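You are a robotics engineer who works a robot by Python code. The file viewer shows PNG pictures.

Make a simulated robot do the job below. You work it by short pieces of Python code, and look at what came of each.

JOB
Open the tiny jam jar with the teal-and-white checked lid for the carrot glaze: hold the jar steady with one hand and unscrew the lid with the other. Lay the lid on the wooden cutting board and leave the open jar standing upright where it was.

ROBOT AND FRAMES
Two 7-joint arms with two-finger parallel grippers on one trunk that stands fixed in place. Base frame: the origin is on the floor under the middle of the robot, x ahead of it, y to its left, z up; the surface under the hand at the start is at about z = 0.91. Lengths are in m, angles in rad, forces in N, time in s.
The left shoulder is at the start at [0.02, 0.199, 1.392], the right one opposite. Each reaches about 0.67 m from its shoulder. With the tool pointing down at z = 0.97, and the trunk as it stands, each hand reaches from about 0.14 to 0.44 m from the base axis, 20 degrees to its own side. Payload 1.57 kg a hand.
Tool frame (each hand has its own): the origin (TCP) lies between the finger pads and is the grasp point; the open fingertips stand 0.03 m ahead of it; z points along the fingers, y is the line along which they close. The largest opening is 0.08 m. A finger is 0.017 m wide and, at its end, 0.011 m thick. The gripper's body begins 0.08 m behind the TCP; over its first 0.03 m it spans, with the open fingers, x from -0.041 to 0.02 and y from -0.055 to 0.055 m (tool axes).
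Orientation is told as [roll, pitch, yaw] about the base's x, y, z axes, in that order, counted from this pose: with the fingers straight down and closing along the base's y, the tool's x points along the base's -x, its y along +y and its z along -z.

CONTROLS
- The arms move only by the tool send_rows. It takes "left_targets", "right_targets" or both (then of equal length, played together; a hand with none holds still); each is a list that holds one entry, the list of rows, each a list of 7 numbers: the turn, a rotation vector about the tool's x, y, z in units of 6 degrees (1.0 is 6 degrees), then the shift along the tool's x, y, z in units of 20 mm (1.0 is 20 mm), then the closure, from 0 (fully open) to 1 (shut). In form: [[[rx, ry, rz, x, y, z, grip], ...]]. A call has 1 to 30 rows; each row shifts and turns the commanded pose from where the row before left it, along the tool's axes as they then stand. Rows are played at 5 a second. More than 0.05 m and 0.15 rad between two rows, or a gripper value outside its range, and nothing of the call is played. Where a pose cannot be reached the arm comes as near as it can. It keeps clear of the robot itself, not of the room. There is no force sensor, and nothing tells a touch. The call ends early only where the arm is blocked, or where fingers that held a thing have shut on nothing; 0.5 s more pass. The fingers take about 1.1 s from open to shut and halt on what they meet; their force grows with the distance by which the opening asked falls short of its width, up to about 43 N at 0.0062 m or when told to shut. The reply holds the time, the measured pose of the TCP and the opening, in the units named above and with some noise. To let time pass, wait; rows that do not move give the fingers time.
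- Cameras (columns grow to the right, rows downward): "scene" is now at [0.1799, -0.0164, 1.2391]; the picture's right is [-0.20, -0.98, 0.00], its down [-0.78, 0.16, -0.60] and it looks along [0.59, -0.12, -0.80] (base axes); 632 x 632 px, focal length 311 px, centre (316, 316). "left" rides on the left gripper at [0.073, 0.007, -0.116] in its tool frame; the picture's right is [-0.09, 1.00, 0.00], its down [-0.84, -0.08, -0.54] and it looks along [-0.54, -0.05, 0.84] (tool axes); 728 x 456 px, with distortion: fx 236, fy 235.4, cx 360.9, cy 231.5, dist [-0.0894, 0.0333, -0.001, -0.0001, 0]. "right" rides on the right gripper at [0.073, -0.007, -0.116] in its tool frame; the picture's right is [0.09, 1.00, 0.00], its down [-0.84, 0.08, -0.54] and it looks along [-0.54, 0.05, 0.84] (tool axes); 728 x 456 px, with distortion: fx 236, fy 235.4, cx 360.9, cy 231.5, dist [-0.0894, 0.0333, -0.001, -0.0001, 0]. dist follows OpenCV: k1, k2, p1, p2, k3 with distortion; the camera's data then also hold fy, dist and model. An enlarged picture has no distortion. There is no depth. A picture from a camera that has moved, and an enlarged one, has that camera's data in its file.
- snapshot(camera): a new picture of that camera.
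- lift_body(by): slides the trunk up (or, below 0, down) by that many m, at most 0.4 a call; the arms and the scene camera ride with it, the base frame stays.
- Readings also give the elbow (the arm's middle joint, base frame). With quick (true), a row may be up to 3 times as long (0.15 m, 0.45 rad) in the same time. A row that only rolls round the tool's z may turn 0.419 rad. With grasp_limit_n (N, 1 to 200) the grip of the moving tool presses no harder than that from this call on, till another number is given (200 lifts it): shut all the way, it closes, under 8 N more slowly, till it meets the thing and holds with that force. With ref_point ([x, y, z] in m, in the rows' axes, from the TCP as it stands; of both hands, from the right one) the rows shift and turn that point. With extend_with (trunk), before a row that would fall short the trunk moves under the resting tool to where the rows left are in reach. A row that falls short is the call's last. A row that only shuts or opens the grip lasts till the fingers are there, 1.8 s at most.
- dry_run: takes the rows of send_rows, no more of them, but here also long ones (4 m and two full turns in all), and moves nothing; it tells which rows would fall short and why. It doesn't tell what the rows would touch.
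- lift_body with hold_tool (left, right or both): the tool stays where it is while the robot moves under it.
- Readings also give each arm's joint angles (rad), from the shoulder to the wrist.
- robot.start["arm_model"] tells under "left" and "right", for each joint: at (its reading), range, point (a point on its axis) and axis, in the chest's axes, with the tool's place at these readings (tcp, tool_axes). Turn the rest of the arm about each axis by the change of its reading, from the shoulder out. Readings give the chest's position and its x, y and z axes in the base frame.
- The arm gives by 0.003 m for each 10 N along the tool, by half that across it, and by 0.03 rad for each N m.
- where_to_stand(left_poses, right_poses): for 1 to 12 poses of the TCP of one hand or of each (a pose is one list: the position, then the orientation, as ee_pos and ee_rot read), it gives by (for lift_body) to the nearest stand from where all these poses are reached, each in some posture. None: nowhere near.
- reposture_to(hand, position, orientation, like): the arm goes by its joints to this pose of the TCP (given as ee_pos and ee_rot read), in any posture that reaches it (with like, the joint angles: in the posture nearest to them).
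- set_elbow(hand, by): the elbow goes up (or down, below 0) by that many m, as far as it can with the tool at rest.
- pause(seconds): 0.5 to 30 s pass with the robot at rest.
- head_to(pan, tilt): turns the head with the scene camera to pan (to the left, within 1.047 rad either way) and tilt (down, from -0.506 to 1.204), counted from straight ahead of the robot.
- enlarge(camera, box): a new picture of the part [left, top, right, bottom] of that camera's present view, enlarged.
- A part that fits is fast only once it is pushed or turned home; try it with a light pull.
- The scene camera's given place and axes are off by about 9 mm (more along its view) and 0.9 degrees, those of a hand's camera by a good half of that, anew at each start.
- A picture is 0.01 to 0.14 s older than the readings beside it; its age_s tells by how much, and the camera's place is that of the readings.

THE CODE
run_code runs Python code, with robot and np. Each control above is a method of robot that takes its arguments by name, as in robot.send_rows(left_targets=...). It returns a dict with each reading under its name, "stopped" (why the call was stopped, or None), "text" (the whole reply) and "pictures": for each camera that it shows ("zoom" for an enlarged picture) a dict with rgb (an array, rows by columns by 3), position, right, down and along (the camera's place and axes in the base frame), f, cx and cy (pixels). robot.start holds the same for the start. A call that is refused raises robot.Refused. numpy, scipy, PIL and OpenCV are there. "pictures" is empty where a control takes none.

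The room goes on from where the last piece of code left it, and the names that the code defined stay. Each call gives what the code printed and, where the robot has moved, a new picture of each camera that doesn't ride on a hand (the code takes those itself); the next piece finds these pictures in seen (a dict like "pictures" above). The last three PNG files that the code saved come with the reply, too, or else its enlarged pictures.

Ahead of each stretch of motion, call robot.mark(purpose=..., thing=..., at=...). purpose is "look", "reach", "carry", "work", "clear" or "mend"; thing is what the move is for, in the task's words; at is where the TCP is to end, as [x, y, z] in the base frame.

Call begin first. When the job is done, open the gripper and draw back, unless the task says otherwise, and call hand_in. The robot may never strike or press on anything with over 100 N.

Request:
begin()

```text
The code runs in /workdir/runs/start0.
time_s: 0.0
left_ee_pos: [0.4058, 0.1508, 1.2392]
left_ee_rot: [-0.001, 0.0, 0.001]
left_gripper_width: 0.08
left_joint angles: [1.375, 0.428, -0.983, 1.346, 1.257, -2.011, 0.794]
left_elbow: [0.2441, 0.2796, 1.3617]
right_ee_pos: [0.3839, -0.2475, 1.2712]
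right_ee_rot: [0.0, -0.001, 0.0]
right_gripper_width: 0.0799
right_joint angles: [1.494, 0.771, -1.07, 1.464, -1.682, 2.009, -2.489]
right_elbow: [0.2106, -0.35, 1.3909]
trunk travel left (down, up): [-0.767, 0.473]
chest position: [-0.0001, 0.0013, 1.3927]
chest axes: [[1.0, 0.0002, 0.0], [-0.0002, 1.0, 0.0], [0.0, 0.0, 1.0]]
head pan, tilt: [-0.202, 0.927]
at 0 s; pictures: scene
```

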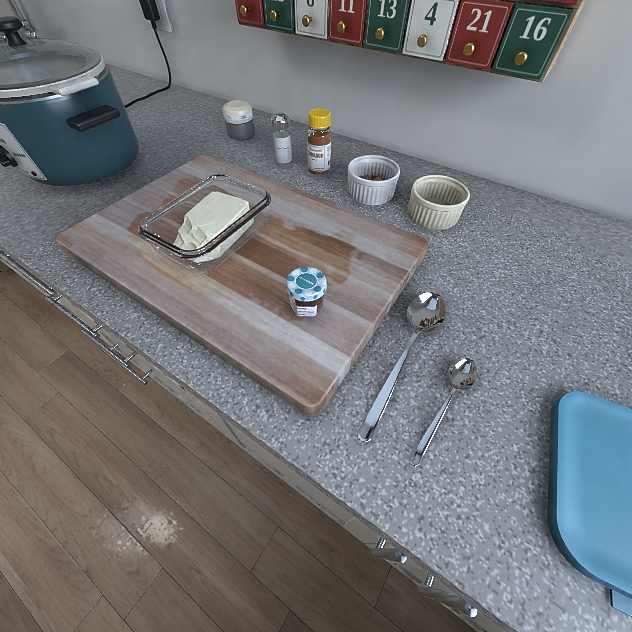

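```python
from PIL import Image
import cv2, json
print(robot.start.keys())
print(robot.start['text'])
print(robot.start['arm_model'])
p=robot.start['pictures']['scene']
print({k:v for k,v in p.items() if k!='rgb'})
z=robot.enlarge(camera='scene',box=[257,242,357,342])
Z0=z['pictures']['zoom']
print({k:v for k,v in Z0.items() if k!='rgb'})
Image.fromarray(Z0['rgb']).save('z0.png')
L0=robot.snapshot(camera='left')['pictures']['left']
R0=robot.snapshot(camera='right')['pictures']['right']
Image.fromarray(L0['rgb']).save('l0.png');Image.fromarray(R0['rgb']).save('r0.png')
print({k:v for k,v in L0.items() if k!='rgb'})
print({k:v for k,v in R0.items() if k!='rgb'})
```

```text
dict_keys(['stopped', 'text', 'time_s', 'left_ee_pos', 'left_ee_rot', 'left_gripper_width', 'left_joint angles', 'left_elbow', 'right_ee_pos', 'right_ee_rot', 'right_gripper_width', 'right_joint angles', 'right_elbow', 'trunk travel left (down, up)', 'chest position', 'chest axes', 'head pan, tilt', 'pictures', 'arm_model'])
time_s: 0.0
left_ee_pos: [0.4058, 0.1508, 1.2392]
left_ee_rot: [-0.001, 0.0, 0.001]
left_gripper_width: 0.08
left_joint angles: [1.375, 0.428, -0.983, 1.346, 1.257, -2.011, 0.794]
left_elbow: [0.2441, 0.2796, 1.3617]
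right_ee_pos: [0.3839, -0.2475, 1.2712]
right_ee_rot: [0.0, -0.001, 0.0]
right_gripper_width: 0.0799
right_joint angles: [1.494, 0.771, -1.07, 1.464, -1.682, 2.009, -2.489]
right_elbow: [0.2106, -0.35, 1.3909]
trunk travel left (down, up): [-0.767, 0.473]
chest position: [-0.0001, 0.0013, 1.3927]
chest axes: [[1.0, 0.0002, 0.0], [-0.0002, 1.0, 0.0], [0.0, 0.0, 1.0]]
head pan, tilt: [-0.202, 0.927]
{'left': {'at': [1.37462, 0.42691, -0.98279, 1.3453, 1.25664, -2.0101, 0.79447], 'range': [[-1.15192, 2.96706], [-0.40143, 2.56563], [-2.56563, 2.56563], [0.03491, 2.51327], [-2.86234, 2.86234], [-2.00713, 2.00713], [-3.00197, 3.00197]], 'point': [[0.02, 0.1378, 0.0], [0.02, 0.1989, 0.0], [0.0841, 0.2286, -0.0127], [0.2452, 0.2781, -0.03], [0.3103, 0.2475, -0.0072], [0.4055, 0.1506, 0.0566], [0.4055, 0.1506, 0.0016]], 'axis': [[0.0, -1.0, 0.0], [0.195, 0.0, 0.9808], [-0.8928, -0.414, 0.1775], [0.063, -0.505, -0.8608], [-0.6343, 0.6456, -0.4252], [-0.7133, -0.7008, 0.0], [0.0, -0.0001, 1.0]], 'slides': [False, False, False, False, False, False, False], 'tcp': [0.4055, 0.1506, -0.1534], 'tool_axes': [[-1.0, -0.0003, 0.0], [-0.0003, 1.0, 0.0001], [0.0, 0.0001, -1.0]]}, 'right': {'at': [1.49365, 0.77213, -1.06936, 1.46416, -1.68232, 2.00835, -2.48866], 'range': [[-1.15192, 2.96706], [-0.40143, 2.56563], [-2.56563, 2.56563], [0.03491, 2.51327], [-2.86234, 2.86234], [-2.00713, 2.00713], [-3.00197, 3.00197]], 'point': [[0.02, -0.1378, 0.0], [0.02, -0.1989, 0.0], [0.0713, -0.249, -0.004], [0.2078, -0.3494, -0.0019], [0.2754, -0.3304, 0.0254], [0.3834, -0.2477, 0.089], [0.3834, -0.2477, 0.034]], 'axis': [[0.0, -1.0, 0.0], [-0.077, 0.0, -0.997], [0.7143, -0.6977, -0.0552], [-0.2668, -0.3443, 0.9001], [0.7193, 0.5505, 0.4238], [-0.6078, 0.7941, 0.0001], [-0.0001, 0.0001, -1.0]], 'slides':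 [False, False, False, False, False, False, False], 'tcp': [0.3834, -0.2477, -0.121], 'tool_axes': [[-1.0, -0.0002, 0.0001], [-0.0002, 1.0, 0.0001], [-0.0001, 0.0001, -1.0]]}}
{'position': array([ 0.1799, -0.0164,  1.2391]), 'right': array([-0.2008, -0.9796,  0.    ]), 'down': array([-0.7833,  0.1605, -0.6006]), 'along': array([ 0.5883, -0.1206, -0.7996]), 'f': 311.0, 'cx': 316.0, 'cy': 316.0, 'age_s': 0.086}
{'position': array([ 0.1799, -0.0164,  1.2391]), 'right': array([-0.2008, -0.9796,  0.    ]), 'down': array([-0.7833,  0.1605, -0.6006]), 'along': array([ 0.5883, -0.1206, -0.7996]), 'f': 1965.8, 'cx': 372.9, 'cy': 467.7, 'age_s': 0.086}
{'position': array([0.3329, 0.1559, 1.3541]), 'right': array([ 9.200e-02,  9.958e-01, -6.000e-04]), 'down': array([ 0.8365, -0.077 ,  0.5426]), 'along': array([ 0.5402, -0.0505, -0.84  ]), 'f': 236.0, 'cx': 360.9, 'cy': 231.5, 'fy': 235.4, 'dist': array([-0.0894,  0.0333, -0.001 , -0.0001,  0.    ]), 'model': 'radial', 'age_s': 0.106}
{'position': array([ 0.3099, -0.2536,  1.3877]), 'right': array([-9.280e-02,  9.957e-01, -5.000e-04]), 'down': array([0.8371, 0.0783, 0.5414]), 'along': array([ 0.5391,  0.0498, -0.8407]), 'f': 236.0, 'cx': 360.9, 'cy': 231.5, 'fy': 235.4, 'dist': array([-0.0894,  0.0333, -0.001 , -0.0001,  0.    ]), 'model': 'radial', 'age_s': 0.1}
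at 0 s; pictures: z0.png, l0.png, r0.png
```

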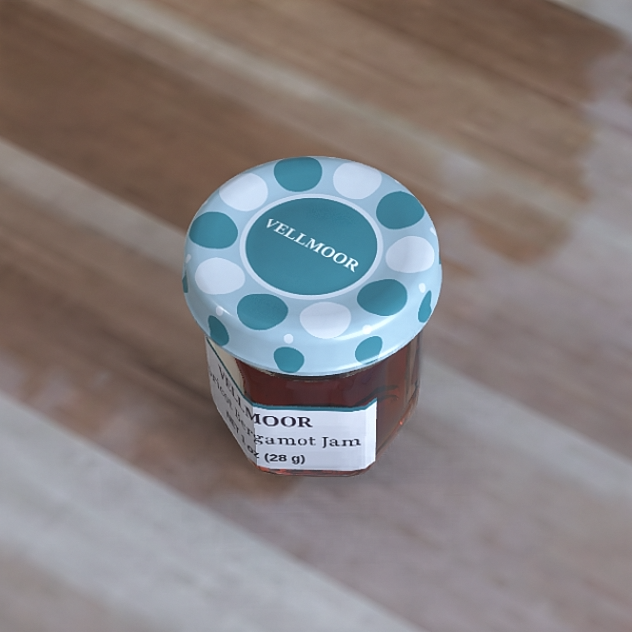

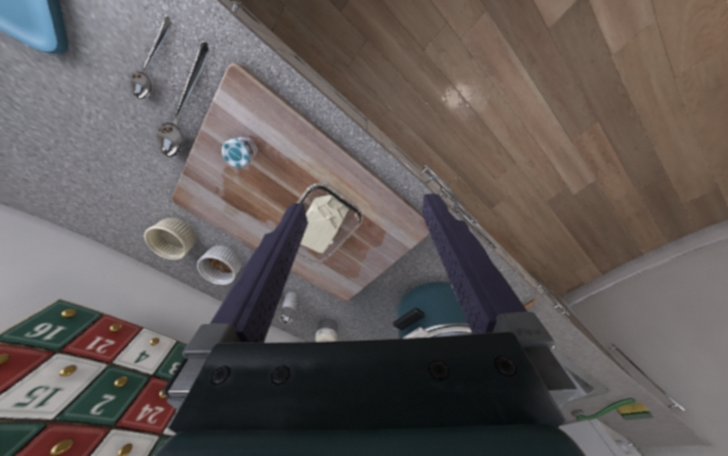

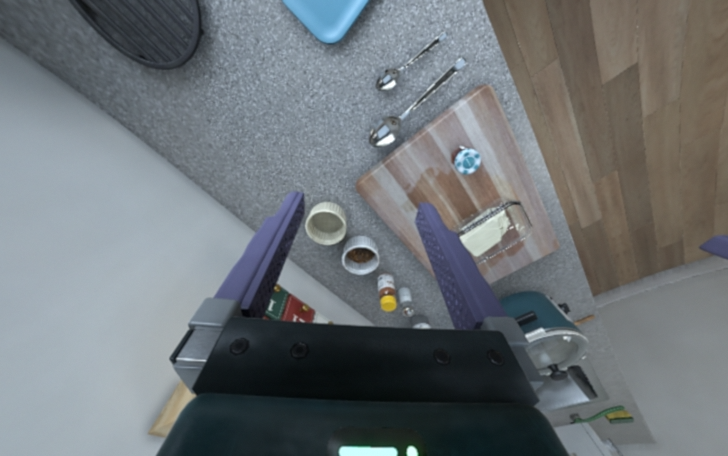

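```python
S0=robot.start['pictures']['scene']
ZL=robot.enlarge(camera='left',box=[208,122,268,182])['pictures']['zoom']
ZR=robot.enlarge(camera='right',box=[437,130,497,190])['pictures']['zoom']
for z in (ZL,ZR): print({k:v for k,v in z.items() if k!='rgb'}, z['rgb'].shape)
Image.fromarray(ZL['rgb']).save('zl.png');Image.fromarray(ZR['rgb']).save('zr.png')
ZB=robot.enlarge(camera='scene',box=[40,60,500,480])['pictures']['zoom']
Image.fromarray(ZB['rgb']).save('zb.png')
print({k:v for k,v in ZB.items() if k!='rgb'}, ZB['rgb'].shape)
```

```text
{'position': array([0.3329, 0.1559, 1.3541]), 'right': array([ 9.200e-02,  9.958e-01, -6.000e-04]), 'down': array([ 0.8365, -0.077 ,  0.5426]), 'along': array([ 0.5402, -0.0505, -0.84  ]), 'f': 1664.2, 'cx': 1261.4, 'cy': 809.1, 'age_s': 0.106} (453, 728, 3)
{'position': array([ 0.3099, -0.2536,  1.3877]), 'right': array([-9.280e-02,  9.957e-01, -5.000e-04]), 'down': array([0.8371, 0.0783, 0.5414]), 'along': array([ 0.5391,  0.0498, -0.8407]), 'f': 1682.1, 'cx': -415.3, 'cy': 753.4, 'age_s': 0.1} (453, 728, 3)
{'position': array([ 0.1799, -0.0164,  1.2391]), 'right': array([-0.2008, -0.9796,  0.    ]), 'down': array([-0.7833,  0.1605, -0.6006]), 'along': array([ 0.5883, -0.1206, -0.7996]), 'f': 427.3, 'cx': 379.2, 'cy': 379.2, 'age_s': 0.086} (632, 632, 3)
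at 0 s; pictures: zl.png, zr.png, zb.png
```

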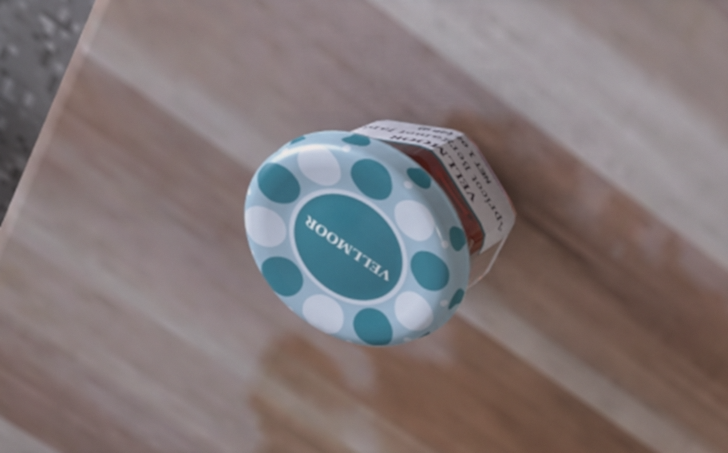

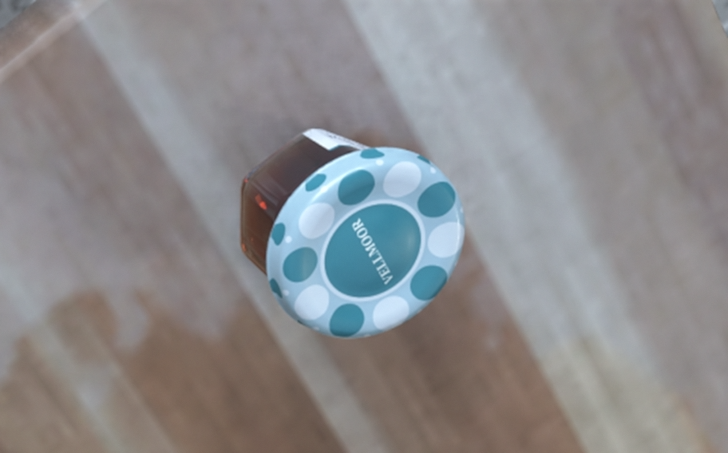

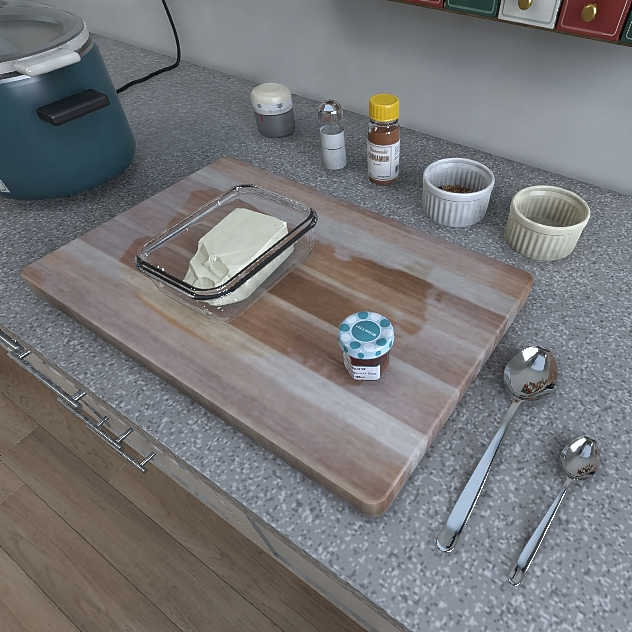

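```python
np.set_printoptions(precision=4,suppress=True)
def ray(P,u,v):
    if 'dist' in P:
        K=np.array([[P['f'],0,P['cx']],[0,P['fy'],P['cy']],[0,0,1]])
        x,y=cv2.undistortPointsIter(np.array([[[u,v]]],float),K,np.array(P['dist']),None,None,(3,100,1e-9))[0,0]
    else:
        x=(u-P['cx'])/P['f'];y=(v-P['cy'])/P['f']
    d=x*P['right']+y*P['down']+P['along']
    return np.array(P['position']),d/np.linalg.norm(d)
def tri(*obs):
    A=np.zeros((3,3));b=np.zeros(3);rs=[ray(*o) for o in obs]
    for o,d in rs:
        M=np.eye(3)-np.outer(d,d);A+=M;b+=M@o
    x=np.linalg.solve(A,b)
    return x,[round(float(np.linalg.norm(np.cross(x-o,d))),4) for o,d in rs]
def onz(P,u,v,z):
    o,d=ray(P,u,v);return o+d*(z-o[2])/d[2]
def proj(P,X):
    X=np.atleast_2d(X)-P['position']
    c=np.stack([X@P['right'],X@P['down'],X@P['along']],1)
    if 'dist' in P:
        K=np.array([[P['f'],0,P['cx']],[0,P['fy'],P['cy']],[0,0,1]])
        return cv2.projectPoints(c,np.zeros(3),np.zeros(3),K,np.array(P['dist']))[0][:,0]
    return np.stack([P['cx']+P['f']*c[:,0]/c[:,2],P['cy']+P['f']*c[:,1]/c[:,2]],1)
print('lid',tri((Z0,311.5,245),(ZL,348,246.5),(ZR,372.5,250)))
print('lid LR',tri((ZL,348,246.5),(ZR,372.5,250)))
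print('V',tri((Z0,269,224),(ZL,385,276),(ZR,387,280)), 'R',tri((Z0,352,265),(ZL,311,222),(ZR,358,224)))
print('board near right',tri((S0,314,408),(L0,233,64),(R0,488,85)))
print('board far right',tri((S0,429,241),(L0,173,198),(R0,357,184)))
print('board near left',tri((S0,55,238),(R0,559,249)))
print('board far left',tri((S0,206,154),(L0,346,300)))
print('yellow cap',tri((S0,320,112),(R0,389,305)))
print('ramekin y',tri((S0,440,190),(L0,168,241),(R0,326,227)))
print('ramekin w',tri((S0,374,167),(L0,217,268),(R0,360,259)))
print('spoon end',tri((S0,364,440),(L0,205,44),(R0,464,60)))
print('spoon2 end',tri((S0,415,464),(L0,167,18),(R0,440,39)))
```

```text
lid (array([ 0.4099, -0.0532,  0.9858]), [0.0048, 0.0038, 0.0031])
lid LR (array([ 0.4091, -0.0532,  0.9796]), [0.0005, 0.0005])
V (array([ 0.4165, -0.0471,  0.9859]), [0.0046, 0.0034, 0.0031]) R (array([ 0.4041, -0.059 ,  0.9859]), [0.0046, 0.0037, 0.0028])
board near right (array([ 0.2883, -0.037 ,  0.9314]), [0.004, 0.0034, 0.0022])
board far right (array([ 0.4874, -0.2426,  0.9429]), [0.0079, 0.0069, 0.0045])
board near left (array([0.6037, 0.2744, 0.9453]), [0.0061, 0.0061])
board far left (array([0.798 , 0.0706, 0.9531]), [0.0057, 0.0057])
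yellow cap (array([ 0.7447, -0.1435,  1.026 ]), [0.0061, 0.0061])
ramekin y (array([ 0.5832, -0.3   ,  0.9565]), [0.0091, 0.0096, 0.004])
ramekin w (array([ 0.6654, -0.2179,  0.9589]), [0.0104, 0.009, 0.0059])
spoon end (array([ 0.2554, -0.0816,  0.9072]), [0.0028, 0.0027, 0.001])
spoon2 end (array([ 0.2254, -0.1273,  0.8991]), [0.0021, 0.0066, 0.0046])
at 0 s; pictures: none, as the robot has not moved
```

```python
def enl(cam,box,name=None):
    r=robot.enlarge(camera=cam,box=[int(b) for b in box]);P=r['pictures']['zoom']
    if name: Image.fromarray(P['rgb']).save(name)
    return P
FL=enl('left',[230,170,510,345],'fl.png')
FR=enl('right',[220,170,500,345],'fr.png')
FRL=enl('right',[660,215,728,275],'frl.png')
r=robot.snapshot(camera='scene');print(r['text'])
for P,t in ((FL,robot.start['left_ee_pos']),(FR,robot.start['right_ee_pos'])):
    print(P['f'],P['cx'],P['cy'])
    print(proj(P,np.array(t)+np.array([[sx*0.0085,sy*0.04,-0.03] for sy in(-1,1) for sx in (-1,0,1)])))
```

```text
taken
583.0 339.3 157.6
[[196.4755  79.4685]
 [203.2802 107.0373]
 [209.7129 133.0988]
 [492.8848  54.2205]
 [491.3201  83.216 ]
 [489.8431 110.587 ]]
584.9 366.1 157.6
[[217.7746  56.3543]
 [219.1274  85.0199]
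 [220.4056 112.1025]
 [511.2491  81.6525]
 [504.4364 108.9264]
 [497.9911 134.7294]]
at 0 s; pictures: fl.png, fr.png, frl.png
```

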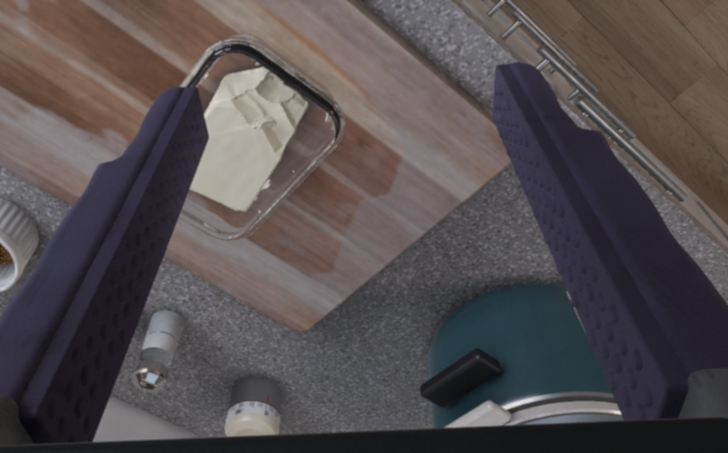

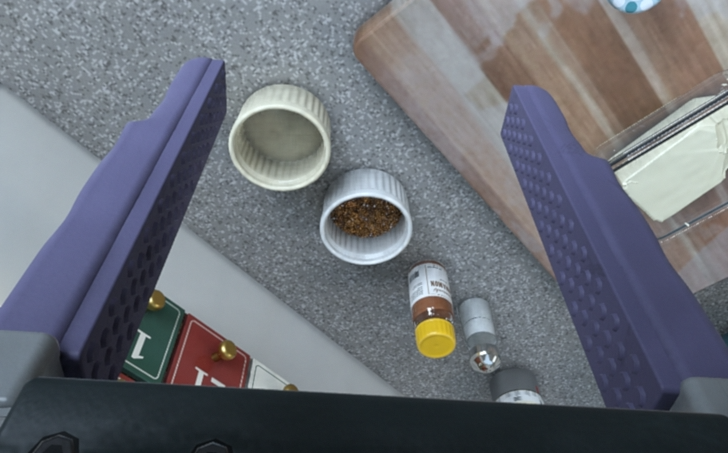

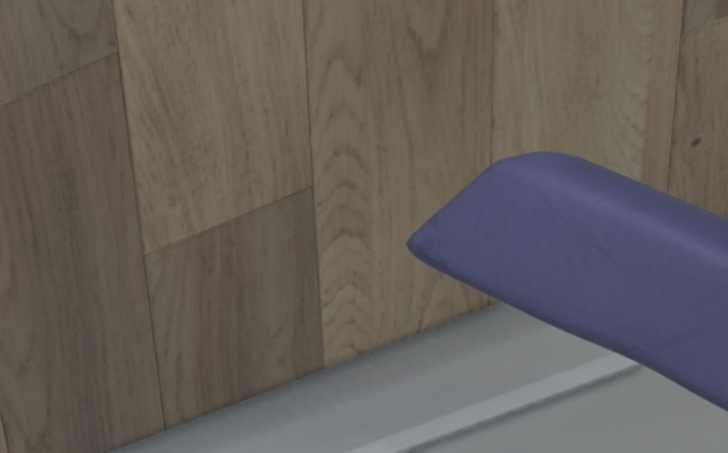

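```python
from scipy.spatial.transform import Rotation as Rot
from scipy.optimize import least_squares
def ortho(P,c,half,res,e1=(1,0,0),e2=(0,1,0)):
    n=int(round(2*half/res))+1
    g=(np.arange(n)-(n-1)/2)*res
    X=np.array(c)+g[None,:,None]*np.array(e1,float)+g[:,None,None]*np.array(e2,float)
    uv=proj(P,X.reshape(-1,3)).reshape(n,n,2).astype(np.float32)-0.5
    return cv2.remap(P['rgb'],uv[...,0],uv[...,1],cv2.INTER_CUBIC)
def enl_at(cam,P,X,half):
    u,v=proj(P,X)[0];H,W=P['rgb'].shape[:2]
    if not(10<u<W-10 and 10<v<H-10): return None
    return enl(cam,[max(0,u-half),max(0,v-half),min(W,u+half),min(H,v+half)])
def bp(im,s1=1.5,s2=8):
    g=cv2.cvtColor(im,cv2.COLOR_RGB2GRAY).astype(np.float32)
    return cv2.GaussianBlur(g,(0,0),s1)-cv2.GaussianBlur(g,(0,0),s2)
def match(Pa,Pb,c,half=0.02,search=0.02,res=0.0005):
    a=bp(ortho(Pa,c,half+search,res));b=bp(ortho(Pb,c,half+search,res))
    k=int(round(search/res));t=a[k:-k,k:-k]
    m=cv2.matchTemplate(b,t,cv2.TM_CCOEFF_NORMED)
    _,mx,_,(i,j)=cv2.minMaxLoc(m)
    if i in(0,m.shape[1]-1) or j in (0,m.shape[0]-1): return 0,None
    di=0.5*(m[j,i-1]-m[j,i+1])/(m[j,i-1]-2*mx+m[j,i+1]);dj=0.5*(m[j-1,i]-m[j+1,i])/(m[j-1,i]-2*mx+m[j+1,i])
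    return mx,np.array(c)+np.array([(i+di-k)*res,(j+dj-k)*res,0])
eu=np.array([0.712,0.702,0]);ev=np.array([0.702,-0.712,0]);C0=np.array([0.288,-0.037,0])
pts=[('counter',C0+a*eu+b*ev+[0,0,0.905]) for a,b in [(-0.05,-0.015),(-0.17,0.0),(-0.18,0.12),(-0.16,0.28),(-0.07,0.28),(-0.3,0.35),(-0.1,0.42),(0.33,0.33),(0.49,0.33),(0.49,0.03)]]
pts+=[('board',C0+a*eu+b*ev+[0,0,0.93]) for a,b in [(0.04,0.04),(0.06,0.2),(0.12,0.23),(0.2,0.04),(0.38,0.05),(0.38,0.2)]]
pts+=[('lid',np.array([0.409,-0.053,0.98]))]
cams={'scene':S0,'left':L0,'right':R0}
data0=[]
for kind,c in pts:
    Zs={k:enl_at(k,P,c,50 if k=='scene' else 36) for k,P in cams.items()}
    data0.append((kind,c,Zs))
    out=[]
    for a,b in (('scene','left'),('scene','right'),('left','right')):
        if Zs[a] is None or Zs[b] is None: out.append(None);continue
        s,x=match(Zs[a],Zs[b],c,half=0.02 if kind!='lid' else 0.012,search=0.025)
        out.append((round(s,2),None if x is None else np.round((x-c)[:2]*1000,1)))
    print(kind,c,out)
enl('left',[285,190,325,230],'a.png');enl('left',[408,182,448,222],'b.png')
a=enl('left',[285,190,325,230]);b=enl('left',[408,182,448,222]);c_=enl('right',[280,180,320,220]);d=enl('right',[402,190,442,230])
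TIPS=[a,b,c_,d]
Image.fromarray(np.vstack([np.hstack([a['rgb'],b['rgb']]),np.hstack([c_['rgb'],d['rgb']])])).save('a.png')
import os;os.remove('b.png')
```

```text
counter [ 0.2419 -0.0614  0.905 ] [(0.83, array([-6. ,  3.5])), (0.85, array([-3.6, -0.4])), (0.48, array([ 1.9, -3.7]))]
counter [ 0.167  -0.1563  0.905 ] [None, None, None]
counter [ 0.2441 -0.2488  0.905 ] [(0.95, array([-6.4,  8. ])), (0.93, array([-3.4,  4.3])), (0.97, array([ 3.1, -3.7]))]
counter [ 0.3706 -0.3487  0.905 ] [(0.93, array([-10.1,  11.2])), (0.93, array([-6.5,  7.7])), (0.98, array([ 3.7, -3.5]))]
counter [ 0.4347 -0.2855  0.905 ] [(0.93, array([-12. ,   9.3])), (0.93, array([-9. ,  6.9])), (0.99, array([ 3.1, -2.4]))]
counter [ 0.3201 -0.4968  0.905 ] [None, None, None]
counter [ 0.5116 -0.4062  0.905 ] [(0.89, array([-15.2,  13.8])), (0.91, array([-11.1,  10.9])), (0.97, array([ 4.3, -3. ]))]
counter [ 0.7546 -0.0403  0.905 ] [(0, None), (0.23, array([-6. , 11.5])), (0.74, array([-3.6, -0.4]))]
counter [0.8685 0.072  0.905 ] [(0.17, array([-24.1,  -9.6])), (0.28, array([-2.2, -2.9])), (0.23, array([-7.6, -1.8]))]
counter [0.6579 0.2856 0.905 ] [(0.28, array([ -9. , -19.6])), (0.19, array([-19.4,  -4.9])), (0.35, array([ 22.7, -11.9]))]
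board [ 0.3446 -0.0374  0.93  ] [(0.97, array([-11.5,   0.1])), (0.95, array([-9.5,  2. ])), (0.98, array([1.8, 2.1]))]
board [ 0.4711 -0.1373  0.93  ] [(0.96, array([-16.7,   3.2])), (0.94, array([-15.2,   6.5])), (0.99, array([1.3, 3.5]))]
board [ 0.5349 -0.1165  0.93  ] [(0.96, array([-19.3,   2.8])), (0.89, array([-19.7,   5.7])), (0.67, array([-10.5,  -8. ]))]
board [0.4585 0.0749 0.93  ] [(0.94, array([-15.,  -4.])), (0.88, array([-15.8,  -3.6])), (0.97, array([-0.9,  0.8]))]
board [0.5937 0.1942 0.93  ] [(0.91, array([-20.5,  -9. ])), (0.52, array([-6.3,  9.9])), (0.81, array([-3.4,  0.9]))]
board [0.699  0.0874 0.93  ] [(0, None), (0.24, array([-13.6,  10.9])), (0.36, array([-1.7, 12.1]))]
lid [ 0.409 -0.053  0.98 ] [(0.87, array([-12.1,   1.9])), (0.85, array([-11. ,   1.5])), (0.98, array([ 1. , -0.3]))]
at 0 s; pictures: a.png
```

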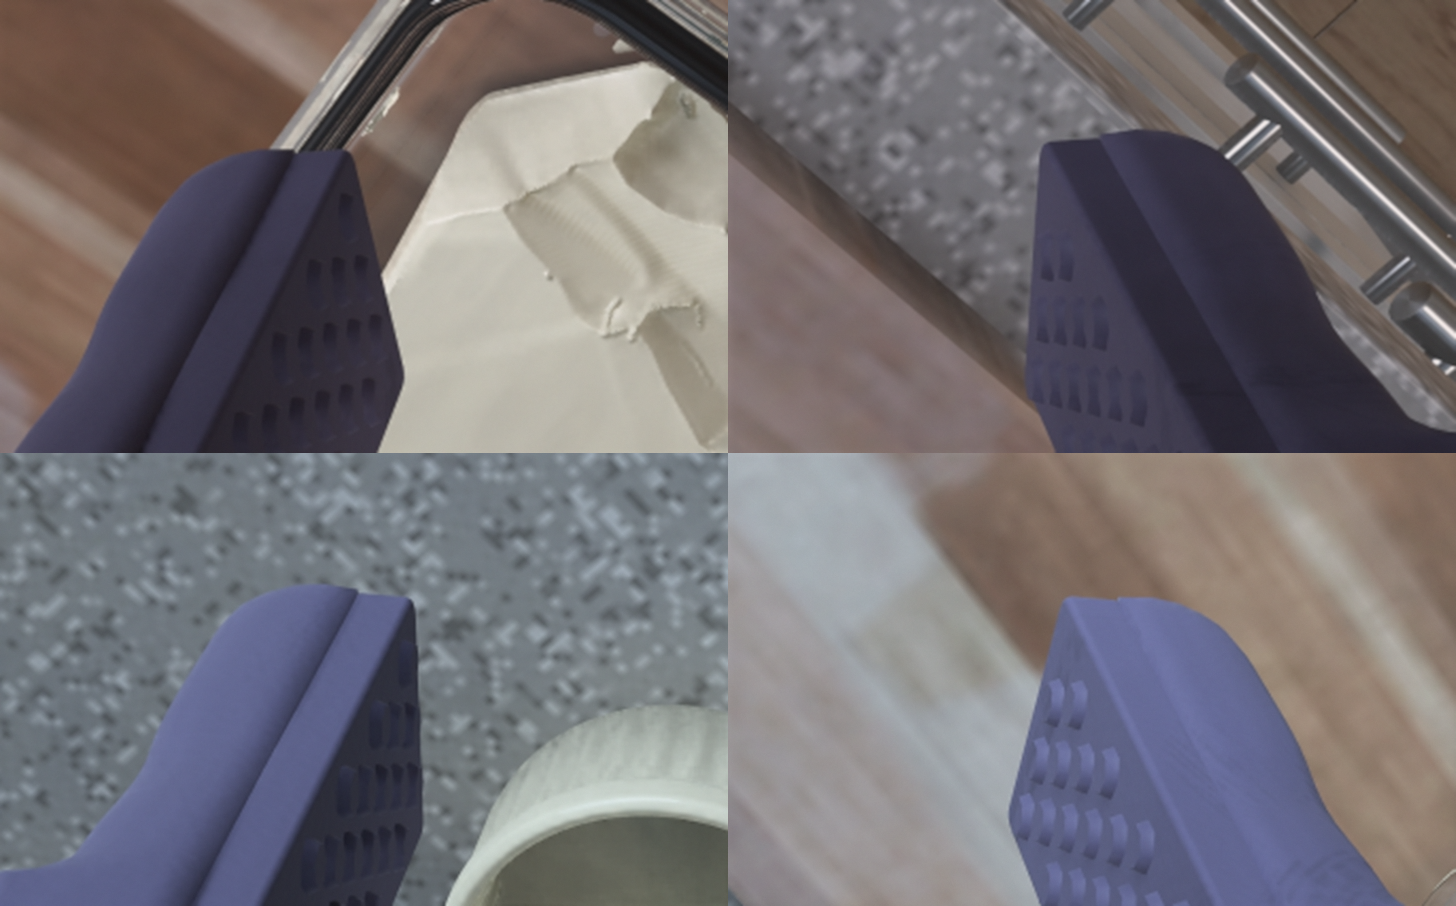

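```python
def corr(P,e):
    Rm=np.stack([P['right'],P['down'],P['along']],1)
    R2=Rm@Rot.from_rotvec(e[3:]).as_matrix()
    Q=dict(P);Q['position']=P['position']+Rm@e[:3];Q['right'],Q['down'],Q['along']=R2.T
    return Q
tracks=[]
for kind,c,Zs in data0:
    if Zs['left'] is None: continue
    ob=[('left',Zs['left'],proj(Zs['left'],c)[0])]
    for b in('scene','right'):
        if Zs[b] is None: continue
        s,x=match(Zs['left'],Zs[b],c,half=0.02 if kind!='lid' else 0.012,search=0.028)
        if s>0.86: ob.append((b,Zs[b],proj(Zs[b],x)[0]))
    if len(ob)>1: tracks.append((kind,c,ob))
print([(t[0],len(t[2])) for t in tracks])
R_DOWN=np.diag([-1.,1,-1])
def Rof(rpy): return Rot.from_euler('xyz',rpy).as_matrix()@R_DOWN
def rpy_of(R): return Rot.from_matrix(R@R_DOWN.T).as_euler('xyz')
# fingertip observations, in tool frames
def toolcam(P,side):
    Q=dict(P);s=1 if side=='left' else -1
    Q['position']=np.array([0.0733,0.0065*s,-0.116])
    Q['right']=np.array([-0.0924*s,0.9957,0]);Q['down']=np.array([-0.8368,-0.0777*s,-0.542]);Q['along']=np.array([-0.5397,-0.0501*s,0.8404])
    return Q
tipobs=[('left',toolcam(TIPS[0],'left'),-1,(349,151),(405,380)),('left',toolcam(TIPS[1],'left'),1,(315,142),(298,385)),
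        ('right',toolcam(TIPS[2],'right'),-1,(413,145),(424,375)),('right',toolcam(TIPS[3],'right'),1,(338,144),(280,367))]
ci={'scene':0,'left':1,'right':2}
def BA(tracks,usetips=True):
    kinds=['counter','board','lid']
    x0=np.r_[np.zeros(18),0.91,0.93,0.98,0.0075,0.03,0.0,np.concatenate([t[1][:2] for t in tracks])]
    def f(x):
        E=x[:18].reshape(3,6);r=[]
        r+=list(E[0,:3]/[0.005,0.005,0.008])+list(E[0,3:]/0.009)
        for k in(1,2): r+=list(E[k,:3]/[0.003,0.003,0.004])+list(E[k,3:]/0.005)
        r+=[(x[18]-0.91)/0.004,(x[21]-0.0075)/0.001,(x[22]-0.03)/0.001,x[23]/0.0005]
        for i,(kind,c,ob) in enumerate(tracks):
            X=np.r_[x[24+2*i:26+2*i],x[18+kinds.index(kind)]]
            for cam,P,uv in ob:
                r+=list((proj(corr(P,E[ci[cam]]),X)[0]-uv)/P['f']/0.0008)
        if usetips:
            for cam,P,sy,a,b in tipobs:
                uv=proj(corr(P,E[ci[cam]]),np.array([[x[23]+x[21],sy*0.04,x[22]],[x[23]-x[21],sy*0.04,x[22]]]))
                r+=list(((uv-np.array([a,b]))/P['f']/0.002).ravel())
        return np.array(r)
    s=least_squares(f,x0,loss='soft_l1',f_scale=2,x_scale=0.001)
    cov=np.linalg.inv(s.jac.T@s.jac);sd=np.sqrt(np.diag(cov))
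    print('cost',s.cost,len(s.fun));print(s.x[:18].reshape(3,6));print('z',s.x[18:24],sd[18:24]);print('last',s.x[-2:],sd[-2:])
    return s
s=BA(tracks,False);s=BA(tracks,True)
E=s.x[:18].reshape(3,6)
cZ0,cZL,cZR=corr(Z0,E[0]),corr(ZL,E[1]),corr(ZR,E[2])
print('lid',tri((cZ0,311.5,245),(cZL,348,246.5),(cZR,372.5,250)))
```

```text
[('counter', 3), ('counter', 3), ('counter', 3), ('counter', 3), ('board', 3), ('board', 3), ('board', 2), ('board', 3), ('board', 2), ('lid', 3)]
cost 4.188312808093743 78
[[-0.0015  0.0016  0.0044 -0.0089  0.0028 -0.0019]
 [-0.0006  0.0002  0.0013 -0.0004 -0.0029 -0.0064]
 [ 0.0001  0.0002 -0.0025 -0.0021  0.004   0.0057]]
z [ 0.9101  0.9404  0.9863  0.0075  0.03   -0.    ] [0.0032 0.003  0.0028 0.001  0.001  0.0005]
last [ 0.4093 -0.0521] [0.0025 0.0022]
cost 7.135462015555518 94
[[ 0.0003  0.003   0.0042 -0.0098  0.0031 -0.0057]
 [-0.0008 -0.0019  0.0023  0.0009 -0.0044 -0.0109]
 [-0.0015 -0.0008 -0.0033 -0.0022  0.0039  0.0019]]
z [ 0.9086  0.9385  0.9845  0.008   0.0297 -0.0001] [0.0017 0.0015 0.0014 0.0001 0.0009 0.0005]
last [ 0.4081 -0.0536] [0.0009 0.0005]
lid (array([ 0.4078, -0.0536,  0.9846]), [0.0002, 0.0001, 0.0002])
at 0 s; pictures: none, as the robot has not moved
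```

```python
J=np.array([0.4078,-0.0536]);ZT=0.9846;ZB_=0.9385
def pol(X): d=X[:2]-J;return round(float(np.hypot(*d)),4),round(float(np.degrees(np.arctan2(d[1],d[0]))),1),round(float(X[2]),4)
for nm,ob in dict(lab_top_right=[(cZ0,377,401),(cZR,329,150)],lab_bot_right=[(cZ0,375,462),(cZR,303,133)],lab_top_mid=[(cZ0,253,405),(cZL,441,147)],lab_bot_mid=[(cZ0,257,466),(cZL,463,132)]).items():
    X,e=tri(*ob);print(nm,pol(X),e)
for P,uv in [(cZ0,(258,472)),(cZ0,(366,475)),(cZ0,(417,405)),(cZL,(464,131)),(cZL,(380,119)),(cZL,(517,214)),(cZR,(243,180)),(cZR,(240,248)),(cZR,(310,128))]:
    print(pol(onz(P,*uv,ZB_+0.003)))
def circ(r,z,c=None,n=90):
    c=J if c is None else c
    a=np.linspace(0,2*np.pi,n);return np.c_[c[0]+r*np.cos(a),c[1]+r*np.sin(a),np.full(n,z)]
def hexa(rf,z,az):
    a=np.radians(az+30+60*np.arange(7));r=rf/np.cos(np.pi/6);return np.c_[J[0]+r*np.cos(a),J[1]+r*np.sin(a),np.full(7,z)]
def draw(P,curves,sc=2,crop=None):
    im=cv2.resize(P['rgb'],None,fx=sc,fy=sc,interpolation=cv2.INTER_CUBIC)
    for X,col in curves:
        uv=proj(P,X)*sc-0.5
        cv2.polylines(im,[np.round(uv*16).astype(np.int32)],False,col,1,cv2.LINE_AA,4)
    if crop: im=im[crop[1]*sc:crop[3]*sc,crop[0]*sc:crop[2]*sc]
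    return im
cv=[(circ(0.0222,ZT-0.003),(255,0,0)),(circ(0.0225,ZT-0.010),(255,255,0)),(hexa(0.019,ZB_+0.002,167),(0,255,0)),(hexa(0.019,ZB_+0.03,167),(255,0,255))]
Image.fromarray(np.hstack([draw(cZ0,cv,2,(160,140,460,490)),draw(cZL,cv,2,(230,60,530,410)),draw(cZR,cv,2,(220,60,490,410))])).save('a.png')
```

```text
lab_top_right (0.0192, -155.5, 0.9615) [0.0001, 0.0001]
lab_bot_right (0.0191, -155.9, 0.9434) [0.0, 0.0]
lab_top_mid (0.0199, 134.1, 0.96) [0.001, 0.001]
lab_bot_mid (0.0201, 137.1, 0.9442) [0.0, 0.0]
(0.0196, 136.3, 0.9415)
(0.0196, -162.5, 0.9415)
(0.0191, -103.6, 0.9415)
(0.0193, 138.8, 0.9415)
(0.0196, -162.5, 0.9415)
(0.0196, 75.9, 0.9415)
(0.0192, -102.5, 0.9415)
(0.0193, -47.0, 0.9415)
(0.0193, -163.2, 0.9415)
at 0 s; pictures: a.png
```

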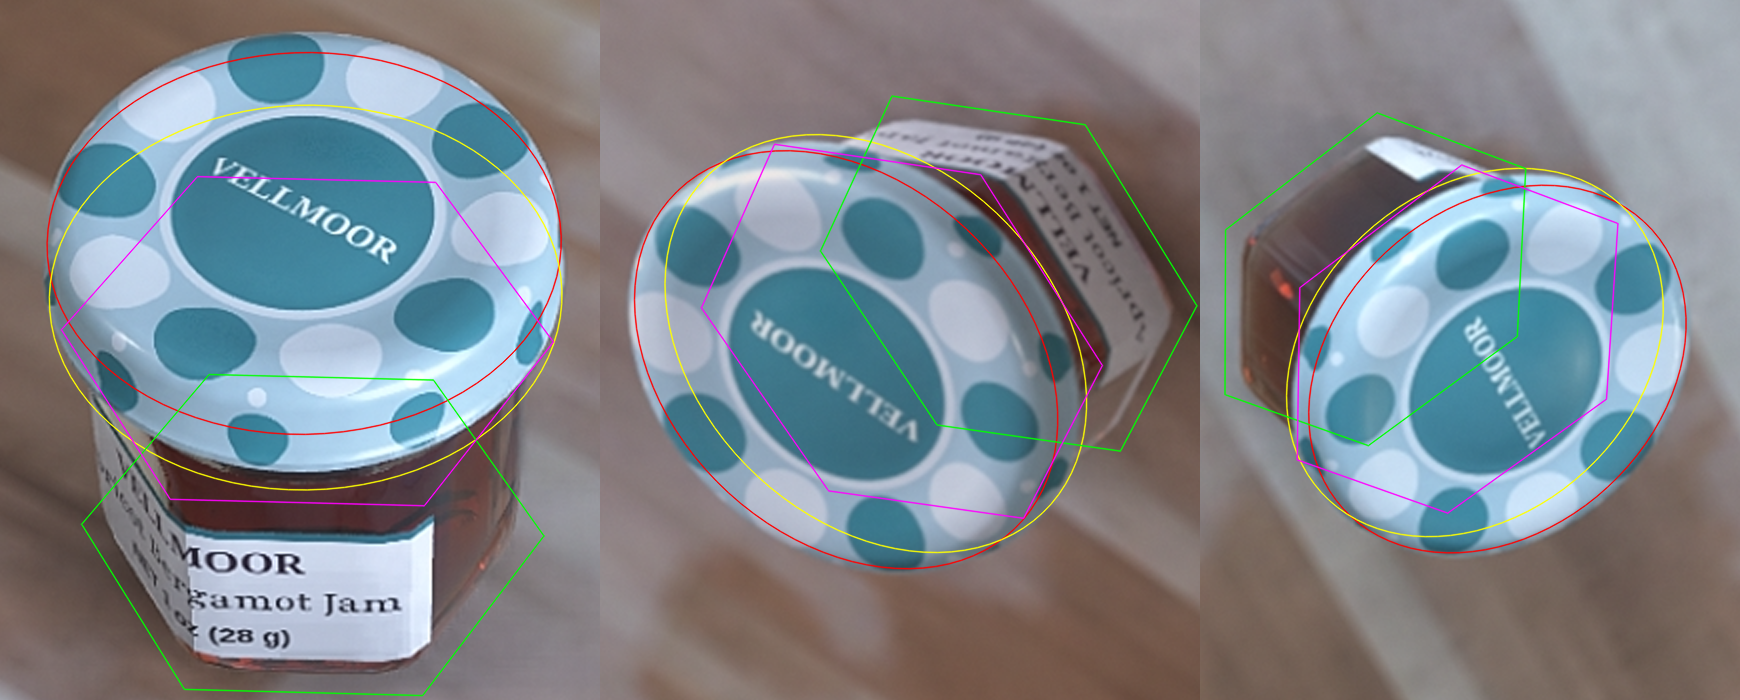

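```python
cS0,cL0,cR0=corr(S0,E[0]),corr(L0,E[1]),corr(R0,E[2]);cZB=corr(ZB,E[0])
AZ=np.radians(-43);fw=np.array([np.cos(AZ),np.sin(AZ),0]);lat=np.array([-np.sin(AZ),np.cos(AZ),0])
def loc(X): d=X-np.r_[J,0];return np.array([d@fw,d@lat,X[2]])
print('board edge',[loc(onz(cZB,u,v,ZB_)) for u,v in[(362,500),(200,389),(25,274),(395,488),(532,282)]])
print('dish',[loc(onz(cZB,u,v,ZB_)) for u,v in[(226,322),(314,250)]],[loc(onz(cZB,u,v,ZB_+.04)) for u,v in[(220,295),(317,220)]])
print('counter edge',[loc(onz(cS0,u,v,0.9086)) for u,v in[(220,413),(380,530)]])
Q=corr(toolcam(FR,'right'),E[2])
for uv in [(513,86),(502,133),(580,232),(667,385),(548,255),(604,398)]:
    o,d=ray(Q,*uv);print('finger',uv,o+d*(0.04-o[1])/d[1])
def Rside(az,th):
    f=np.array([np.cos(az),np.sin(az),0]);z=f*np.cos(th)-np.array([0,0,1])*np.sin(th)
    x=f*np.sin(th)+np.array([0,0,1])*np.cos(th);return np.stack([x,np.cross(z,x),z],1)
TH=np.radians(17);RL=Rside(AZ,TH);PL=np.r_[J,0.9548]-0.016*RL[:,2]
print(PL,rpy_of(RL))
AM=robot.start['arm_model']
def FK(side,q,chest,full=False):
    m=AM[side];R=np.eye(3);t=np.zeros(3);ps=[]
    for i in range(7):
        a=np.array(m['axis'][i]);a/=np.linalg.norm(a);p=np.array(m['point'][i])
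        ps.append(R@p+t+chest)
        Ri=Rot.from_rotvec(a*(q[i]-m['at'][i])).as_matrix()
        t=t+R@(p-Ri@p);R=R@Ri
    P=R@np.array(m['tcp'])+t+chest;RR=R@np.array(m['tool_axes']).T
    return (P,RR,np.array(ps)) if full else (P,RR)
def IK(side,P,R,chest,q0,w=0.002):
    rg=np.array(AM[side]['range']);q0=np.clip(q0,rg[:,0]+1e-3,rg[:,1]-1e-3)
    def f(q):
        p,r=FK(side,q,chest);return np.r_[p-P,0.3*Rot.from_matrix(r@R.T).as_rotvec(),w*(q-q0)]
    s=least_squares(f,q0,bounds=(rg[:,0],rg[:,1]));return s.x,np.linalg.norm(s.fun[:6])
qL=np.array(robot.start['left_joint angles']);qR=np.array(robot.start['right_joint angles'])
PR=np.r_[J,1.0065]
for dz in(0,-0.05,-0.1,-0.15,-0.2):
    ch=np.array([0,0.0,1.3927+dz])
    for q0 in (qL,[0.5,0.4,-1,1,1.2,-0.5,-2.5],[0.5,0.4,-1,1,-1,0.5,0],[0.5,0.4,-1,1,2.5,-0.5,2.5]):
        q,e=IK('left',PL,RL,ch,np.array(q0,float));print(dz,'L',q,round(e,4),FK('left',q,ch,True)[2][3])
    q,e=IK('right',PR,Rof([0,0,0]),ch,qR);print(dz,'R',q,round(e,4),FK('right',q,ch,True)[2][3])
print(robot.where_to_stand(left_poses=[list(PL)+list(rpy_of(RL)),list(PL-0.06*RL[:,2])+list(rpy_of(RL))],right_poses=[list(PR)+[0,0,0],list(PR)+[0,0,2.0]])['text'])
```

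```text
board edge [array([-0.1029, -0.0615,  0.9385]), array([-0.0939,  0.1067,  0.9385]), array([-0.0842,  0.3682,  0.9385]), array([-0.0829, -0.0769,  0.9385]), array([ 0.184 , -0.085 ,  0.9385])]
dish [array([-0.0249,  0.1428,  0.9385]), array([0.1071, 0.1375, 0.9385])] [array([-0.0264,  0.1331,  0.9785]), array([0.1076, 0.1283, 0.9785])]
counter edge [array([-0.1484,  0.0148,  0.9086]), array([-0.1531, -0.1717,  0.9086])]
finger (513, 86) [0.0076 0.04   0.0296]
finger (502, 133) [-0.0072  0.04    0.0288]
finger (580, 232) [ 0.0064  0.04   -0.0317]
finger (667, 385) [ 0.0093  0.04   -0.0677]
finger (548, 255) [-0.0079  0.04   -0.0226]
finger (604, 398) [-0.0078  0.04   -0.0579]
[ 0.3966 -0.0432  0.9595] [0.     1.2741 2.3911]
0 L [ 0.2027 -0.2309 -0.0554  0.7114  1.8189 -0.544   0.8333] 0.0001 [0.0924 0.1427 1.1702]
0 L [ 0.3618  0.0476 -0.9845  0.7117  0.2445  0.3553 -3.002 ] 0.0001 [0.1184 0.1885 1.1734]
0 L [ 0.5691  0.1055 -1.6166  0.7127 -1.9112 -0.5144 -0.2726] 0.0001 [0.1486 0.1981 1.1894]
0 L [ 0.6191  0.0999 -1.7621  0.7136  1.3933  0.5663  2.8411] 0.0002 [0.1555 0.1972 1.1939]
0 R [ 1.0741  0.002  -1.3688  0.7039 -2.0451  1.3182 -2.4298] 0.0001 [ 0.2329 -0.1738  1.2833]
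-0.05 L [ 0.0333 -0.1916 -0.1827  1.2017  1.3034 -0.4802  1.4981] 0.0001 [0.0535 0.1486 1.1098]
-0.05 L [ 0.2555  0.1883 -0.8854  1.2022  0.1929  0.0334 -3.002 ] 0.0 [0.0963 0.2238 1.1159]
-0.05 L [ 0.3852  0.2667 -1.145   1.2017 -1.6484 -0.1736 -0.9409] 0.0001 [0.119  0.2389 1.1271]
-0.05 L [ 0.4539  0.292  -1.273   1.2027  1.6099  0.2496  2.1891] 0.0001 [0.1305 0.2438 1.1337]
-0.05 R [ 1.1462  0.1017 -1.3341  0.9531 -2.0224  1.4742 -2.319 ] 0.0 [ 0.2418 -0.1979  1.2492]
-0.1 L [-0.0573 -0.3794 -0.008   1.5099  0.8665 -0.728   1.7405] 0.0001 [0.0334 0.1101 1.0695]
-0.1 L [ 0.2207  0.2553 -0.8337  1.5102  0.2012 -0.2062 -3.002 ] 0.0 [0.0889 0.2405 1.066 ]
-0.1 L [ 0.714   0.4336 -1.5892  1.5095 -0.8867 -0.4732 -1.314 ] 0.0001 [0.1689 0.2757 1.1201]
-0.1 L [ 0.598   0.4266 -1.4202  1.5096  2.3037  0.3866  1.6498] 0.0001 [0.1518 0.2743 1.1061]
-0.1 R [ 1.2316  0.1479 -1.294   1.0857 -1.9709  1.6035 -2.2576] 0.0 [ 0.249  -0.2093  1.2195]
-0.15 L [-0.0838 -0.4014 -0.072   1.7446  0.6561 -0.8453  2.    ] 0.0001 [0.0276 0.1036 1.0219]
-0.15 L [ 0.243   0.3035 -0.8184  1.7447  0.1819 -0.4195 -2.9298] 0.0 [0.0936 0.2521 1.0199]
-0.15 L [ 0.9406  0.5016 -1.7489  1.7442 -0.6128 -0.6268 -1.4102] 0.0001 [0.1967 0.2913 1.1081]
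-0.15 L [ 0.7969  0.5123 -1.5634  1.7442  2.594   0.5522  1.5275] 0.0001 [0.1784 0.2934 1.0882]
-0.15 R [ 1.328   0.164  -1.2524  1.1472 -1.9065  1.7167 -2.2218] 0.0 [ 0.255  -0.2135  1.1929]
-0.2 L [-0.0597 -0.4014 -0.1453  1.929   0.496  -0.9752  2.228 ] 0.0001 [0.0328 0.1019 0.9729]
-0.2 L [ 0.3424  0.3617 -0.856   1.9291  0.1653 -0.6148 -2.7916] 0.0 [0.1136 0.265  0.9811]
-0.2 L [ 1.1577  0.5369 -1.8438  1.9287 -0.4106 -0.7369 -1.4474] 0.0001 [0.2172 0.2996 1.0986]
-0.2 L [ 0.9823  0.5623 -1.6349  1.9286  2.8073  0.6774  1.4609] 0.0001 [0.1989 0.3043 1.0712]
-0.2 R [ 1.4348  0.1569 -1.2118  1.1485 -1.8387  1.8177 -2.2079] 0.0 [ 0.2592 -0.2121  1.1693]
by: -0.2
at 0 s; pictures: scene
```

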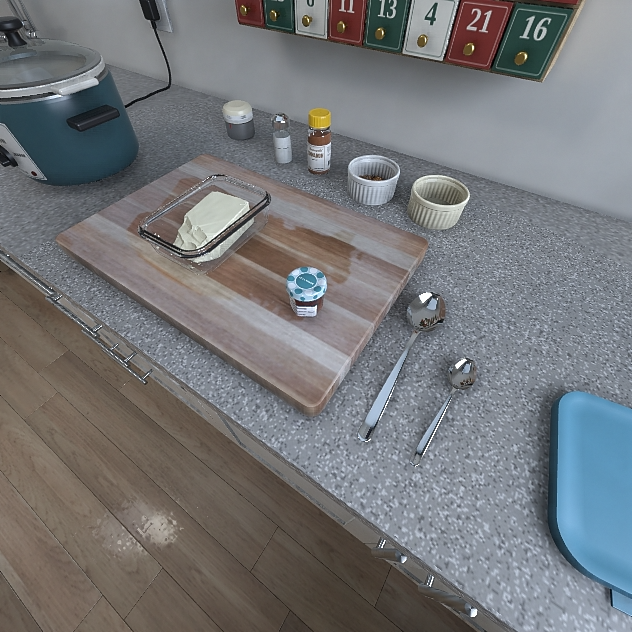

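```python
def pose(P,R): return [float(v) for v in list(P)+list(rpy_of(R))]
for nm,kw in dict(L=dict(left_poses=[pose(PL,RL)]),Lpre=dict(left_poses=[pose(PL,RL),pose(PL-0.06*RL[:,2],RL)]),R0=dict(right_poses=[list(PR)+[0,0,0]]),
                  Rall=dict(right_poses=[list(PR)+[0,0,y] for y in(0,-1,-2,-3,2,1.4)])).items():
    print(nm,robot.where_to_stand(**kw)['text'])
def rows_from(poses,grips):
    rows=[]
    for (P0,R0_),(P1,R1),g in zip(poses[:-1],poses[1:],grips):
        rv=Rot.from_matrix(R0_.T@R1).as_rotvec()/np.radians(6);d=R0_.T@(P1-P0)/0.02
        rows.append([float(v) for v in list(rv)+list(d)+[g]])
    return rows
pl0=np.array(robot.start['left_ee_pos']);pr0=np.array(robot.start['right_ee_pos'])
Ppre=PL-0.06*RL[:,2]
for dz in (0,0.1,0.15,0.2):
  for yaw in (2.3911,2.3911-2*np.pi):
    ps=[(pl0+(Ppre+[0,0,dz]-pl0)*s,Rof([0,1.2741*s,yaw*s])) for s in np.linspace(0,1,31)]
    r=robot.dry_run(left_targets=[rows_from(ps,[0]*30)]);print(dz,yaw,r['text'])
print(r.keys())
```

```text
L by: -0.1
Lpre by: -0.1
R0 by: -0.2
Rall by: -0.2
0 2.3911 every row is in reach
0 -3.8920853071795865 every row is in reach
0.1 2.3911 every row is in reach
0.1 -3.8920853071795865 left hand would fall short: row 22, 23, 24, 25, 26, 27, 28, 29, 30 (row 22: the arm would meet the robot's body; short by 0.007 m and 0.122 rad; another posture of the arm reaches the last pose; with extend_with the robot looks for a place from which the rows are in reach)
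0.15 2.3911 every row is in reach
0.15 -3.8920853071795865 left hand would fall short: row 22, 23, 24, 25, 26, 27, 28, 29, 30 (row 22: the arm would meet the robot's body; short by 0.006 m and 0.122 rad; another posture of the arm reaches the last pose; with extend_with the robot looks for a place from which the rows are in reach)
0.2 2.3911 every row is in reach
0.2 -3.8920853071795865 left hand would fall short: row 23, 24, 25, 26, 27, 28, 29, 30 (row 23: the arm would meet the robot's body; short by 0.006 m and 0.122 rad; another posture of the arm reaches the last pose; with extend_with the robot looks for a place from which the rows are in reach)
dict_keys(['stopped', 'text', 'left hand would fall short', 'pictures'])
at 0 s; pictures: scene
```

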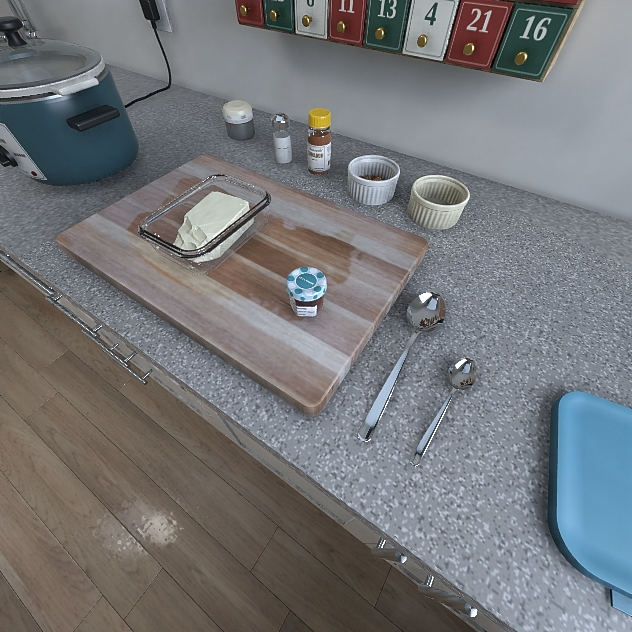

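```python
PLACE=np.r_[J,0]+0.07*fw-0.025*lat;print(PLACE)
for dz in (0.08,0.12,0.15,0.2):
  for y0 in (-4.8,-5.1,-5.3):
    up=np.array([0,0,dz])
    ps=[(pr0+(PR+up+[0,0,0.05]-pr0)*s,Rof([0,0,y0*s])) for s in np.linspace(0,1,13)]
    ps+=[(PR+up,Rof([0,0,y0]))]+[(PR+up,Rof([0,0,y])) for y in np.linspace(y0,0.6,13)[1:]]
    ps+=[(PR+up+[0,0,.03],Rof([0,0,0.6])),(PLACE+up+[0,0,1.03],Rof([0,0,0.6])),(PLACE+up+[0,0,0.969],Rof([0,0,0.6]))]
    r=robot.dry_run(right_targets=[rows_from(ps,[0]*30)]);print(dz,y0,r['text'])
```

```text
[ 0.4419 -0.1196  0.    ]
0.08 -4.8 right hand would fall short: row 27, 28 (row 27: joint 7 at its end (1 is at the shoulder); short by 0.011 m and 0.0 rad; another posture of the arm reaches the last pose; with extend_with the robot looks for a place from which the rows are in reach)
0.08 -5.1 right hand would fall short: row 27, 28 (row 27: joint 7 at its end (1 is at the shoulder); short by 0.01 m and 0.017 rad; another posture of the arm reaches the last pose; with extend_with the robot looks for a place from which the rows are in reach)
0.08 -5.3 right hand would fall short: row 27, 28 (row 27: joint 7 at its end (1 is at the shoulder); short by 0.012 m and 0.0 rad; another posture of the arm reaches the last pose; with extend_with the robot looks for a place from which the rows are in reach)
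0.12 -4.8 right hand would fall short: row 27, 28 (row 27: joint 7 at its end (1 is at the shoulder); short by 0.006 m and 0.0 rad; another posture of the arm reaches the last pose; with extend_with the robot looks for a place from which the rows are in reach)
0.12 -5.1 right hand would fall short: row 27, 28 (row 27: joint 7 at its end (1 is at the shoulder); short by 0.008 m and 0.0 rad; another posture of the arm reaches the last pose; with extend_with the robot looks for a place from which the rows are in reach)
0.12 -5.3 right hand would fall short: row 27, 28 (row 27: joint 7 at its end (1 is at the shoulder); short by 0.007 m and 0.0 rad; another posture of the arm reaches the last pose; with extend_with the robot looks for a place from which the rows are in reach)
0.15 -4.8 right hand would fall short: row 27, 28 (row 27: joint 7 at its end (1 is at the shoulder); short by 0.005 m and 0.0 rad; another posture of the arm reaches the last pose; with extend_with the robot looks for a place from which the rows are in reach)
0.15 -5.1 right hand would fall short: row 27, 28 (row 27: joint 7 at its end (1 is at the shoulder); short by 0.006 m and 0.0 rad; another posture of the arm reaches the last pose; with extend_with the robot looks for a place from which the rows are in reach)
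0.15 -5.3 right hand would fall short: row 27, 28 (row 27: joint 7 at its end (1 is at the shoulder); short by 0.006 m and 0.0 rad; another posture of the arm reaches the last pose; with extend_with the robot looks for a place from which the rows are in reach)
0.2 -4.8 right hand would fall short: row 27, 28 (row 27: joint 7 at its end (1 is at the shoulder); short by 0.008 m and 0.0 rad; another posture of the arm reaches the last pose; with extend_with the robot looks for a place from which the rows are in reach)
0.2 -5.1 right hand would fall short: row 27, 28 (row 27: joint 7 at its end (1 is at the shoulder); short by 0.009 m and 0.0 rad; another posture of the arm reaches the last pose; with extend_with the robot looks for a place from which the rows are in reach)
0.2 -5.3 right hand would fall short: row 27, 28 (row 27: joint 7 at its end (1 is at the shoulder); short by 0.009 m and 0.0 rad; another posture of the arm reaches the last pose; with extend_with the robot looks for a place from which the rows are in reach)
at 0 s; pictures: scene
```

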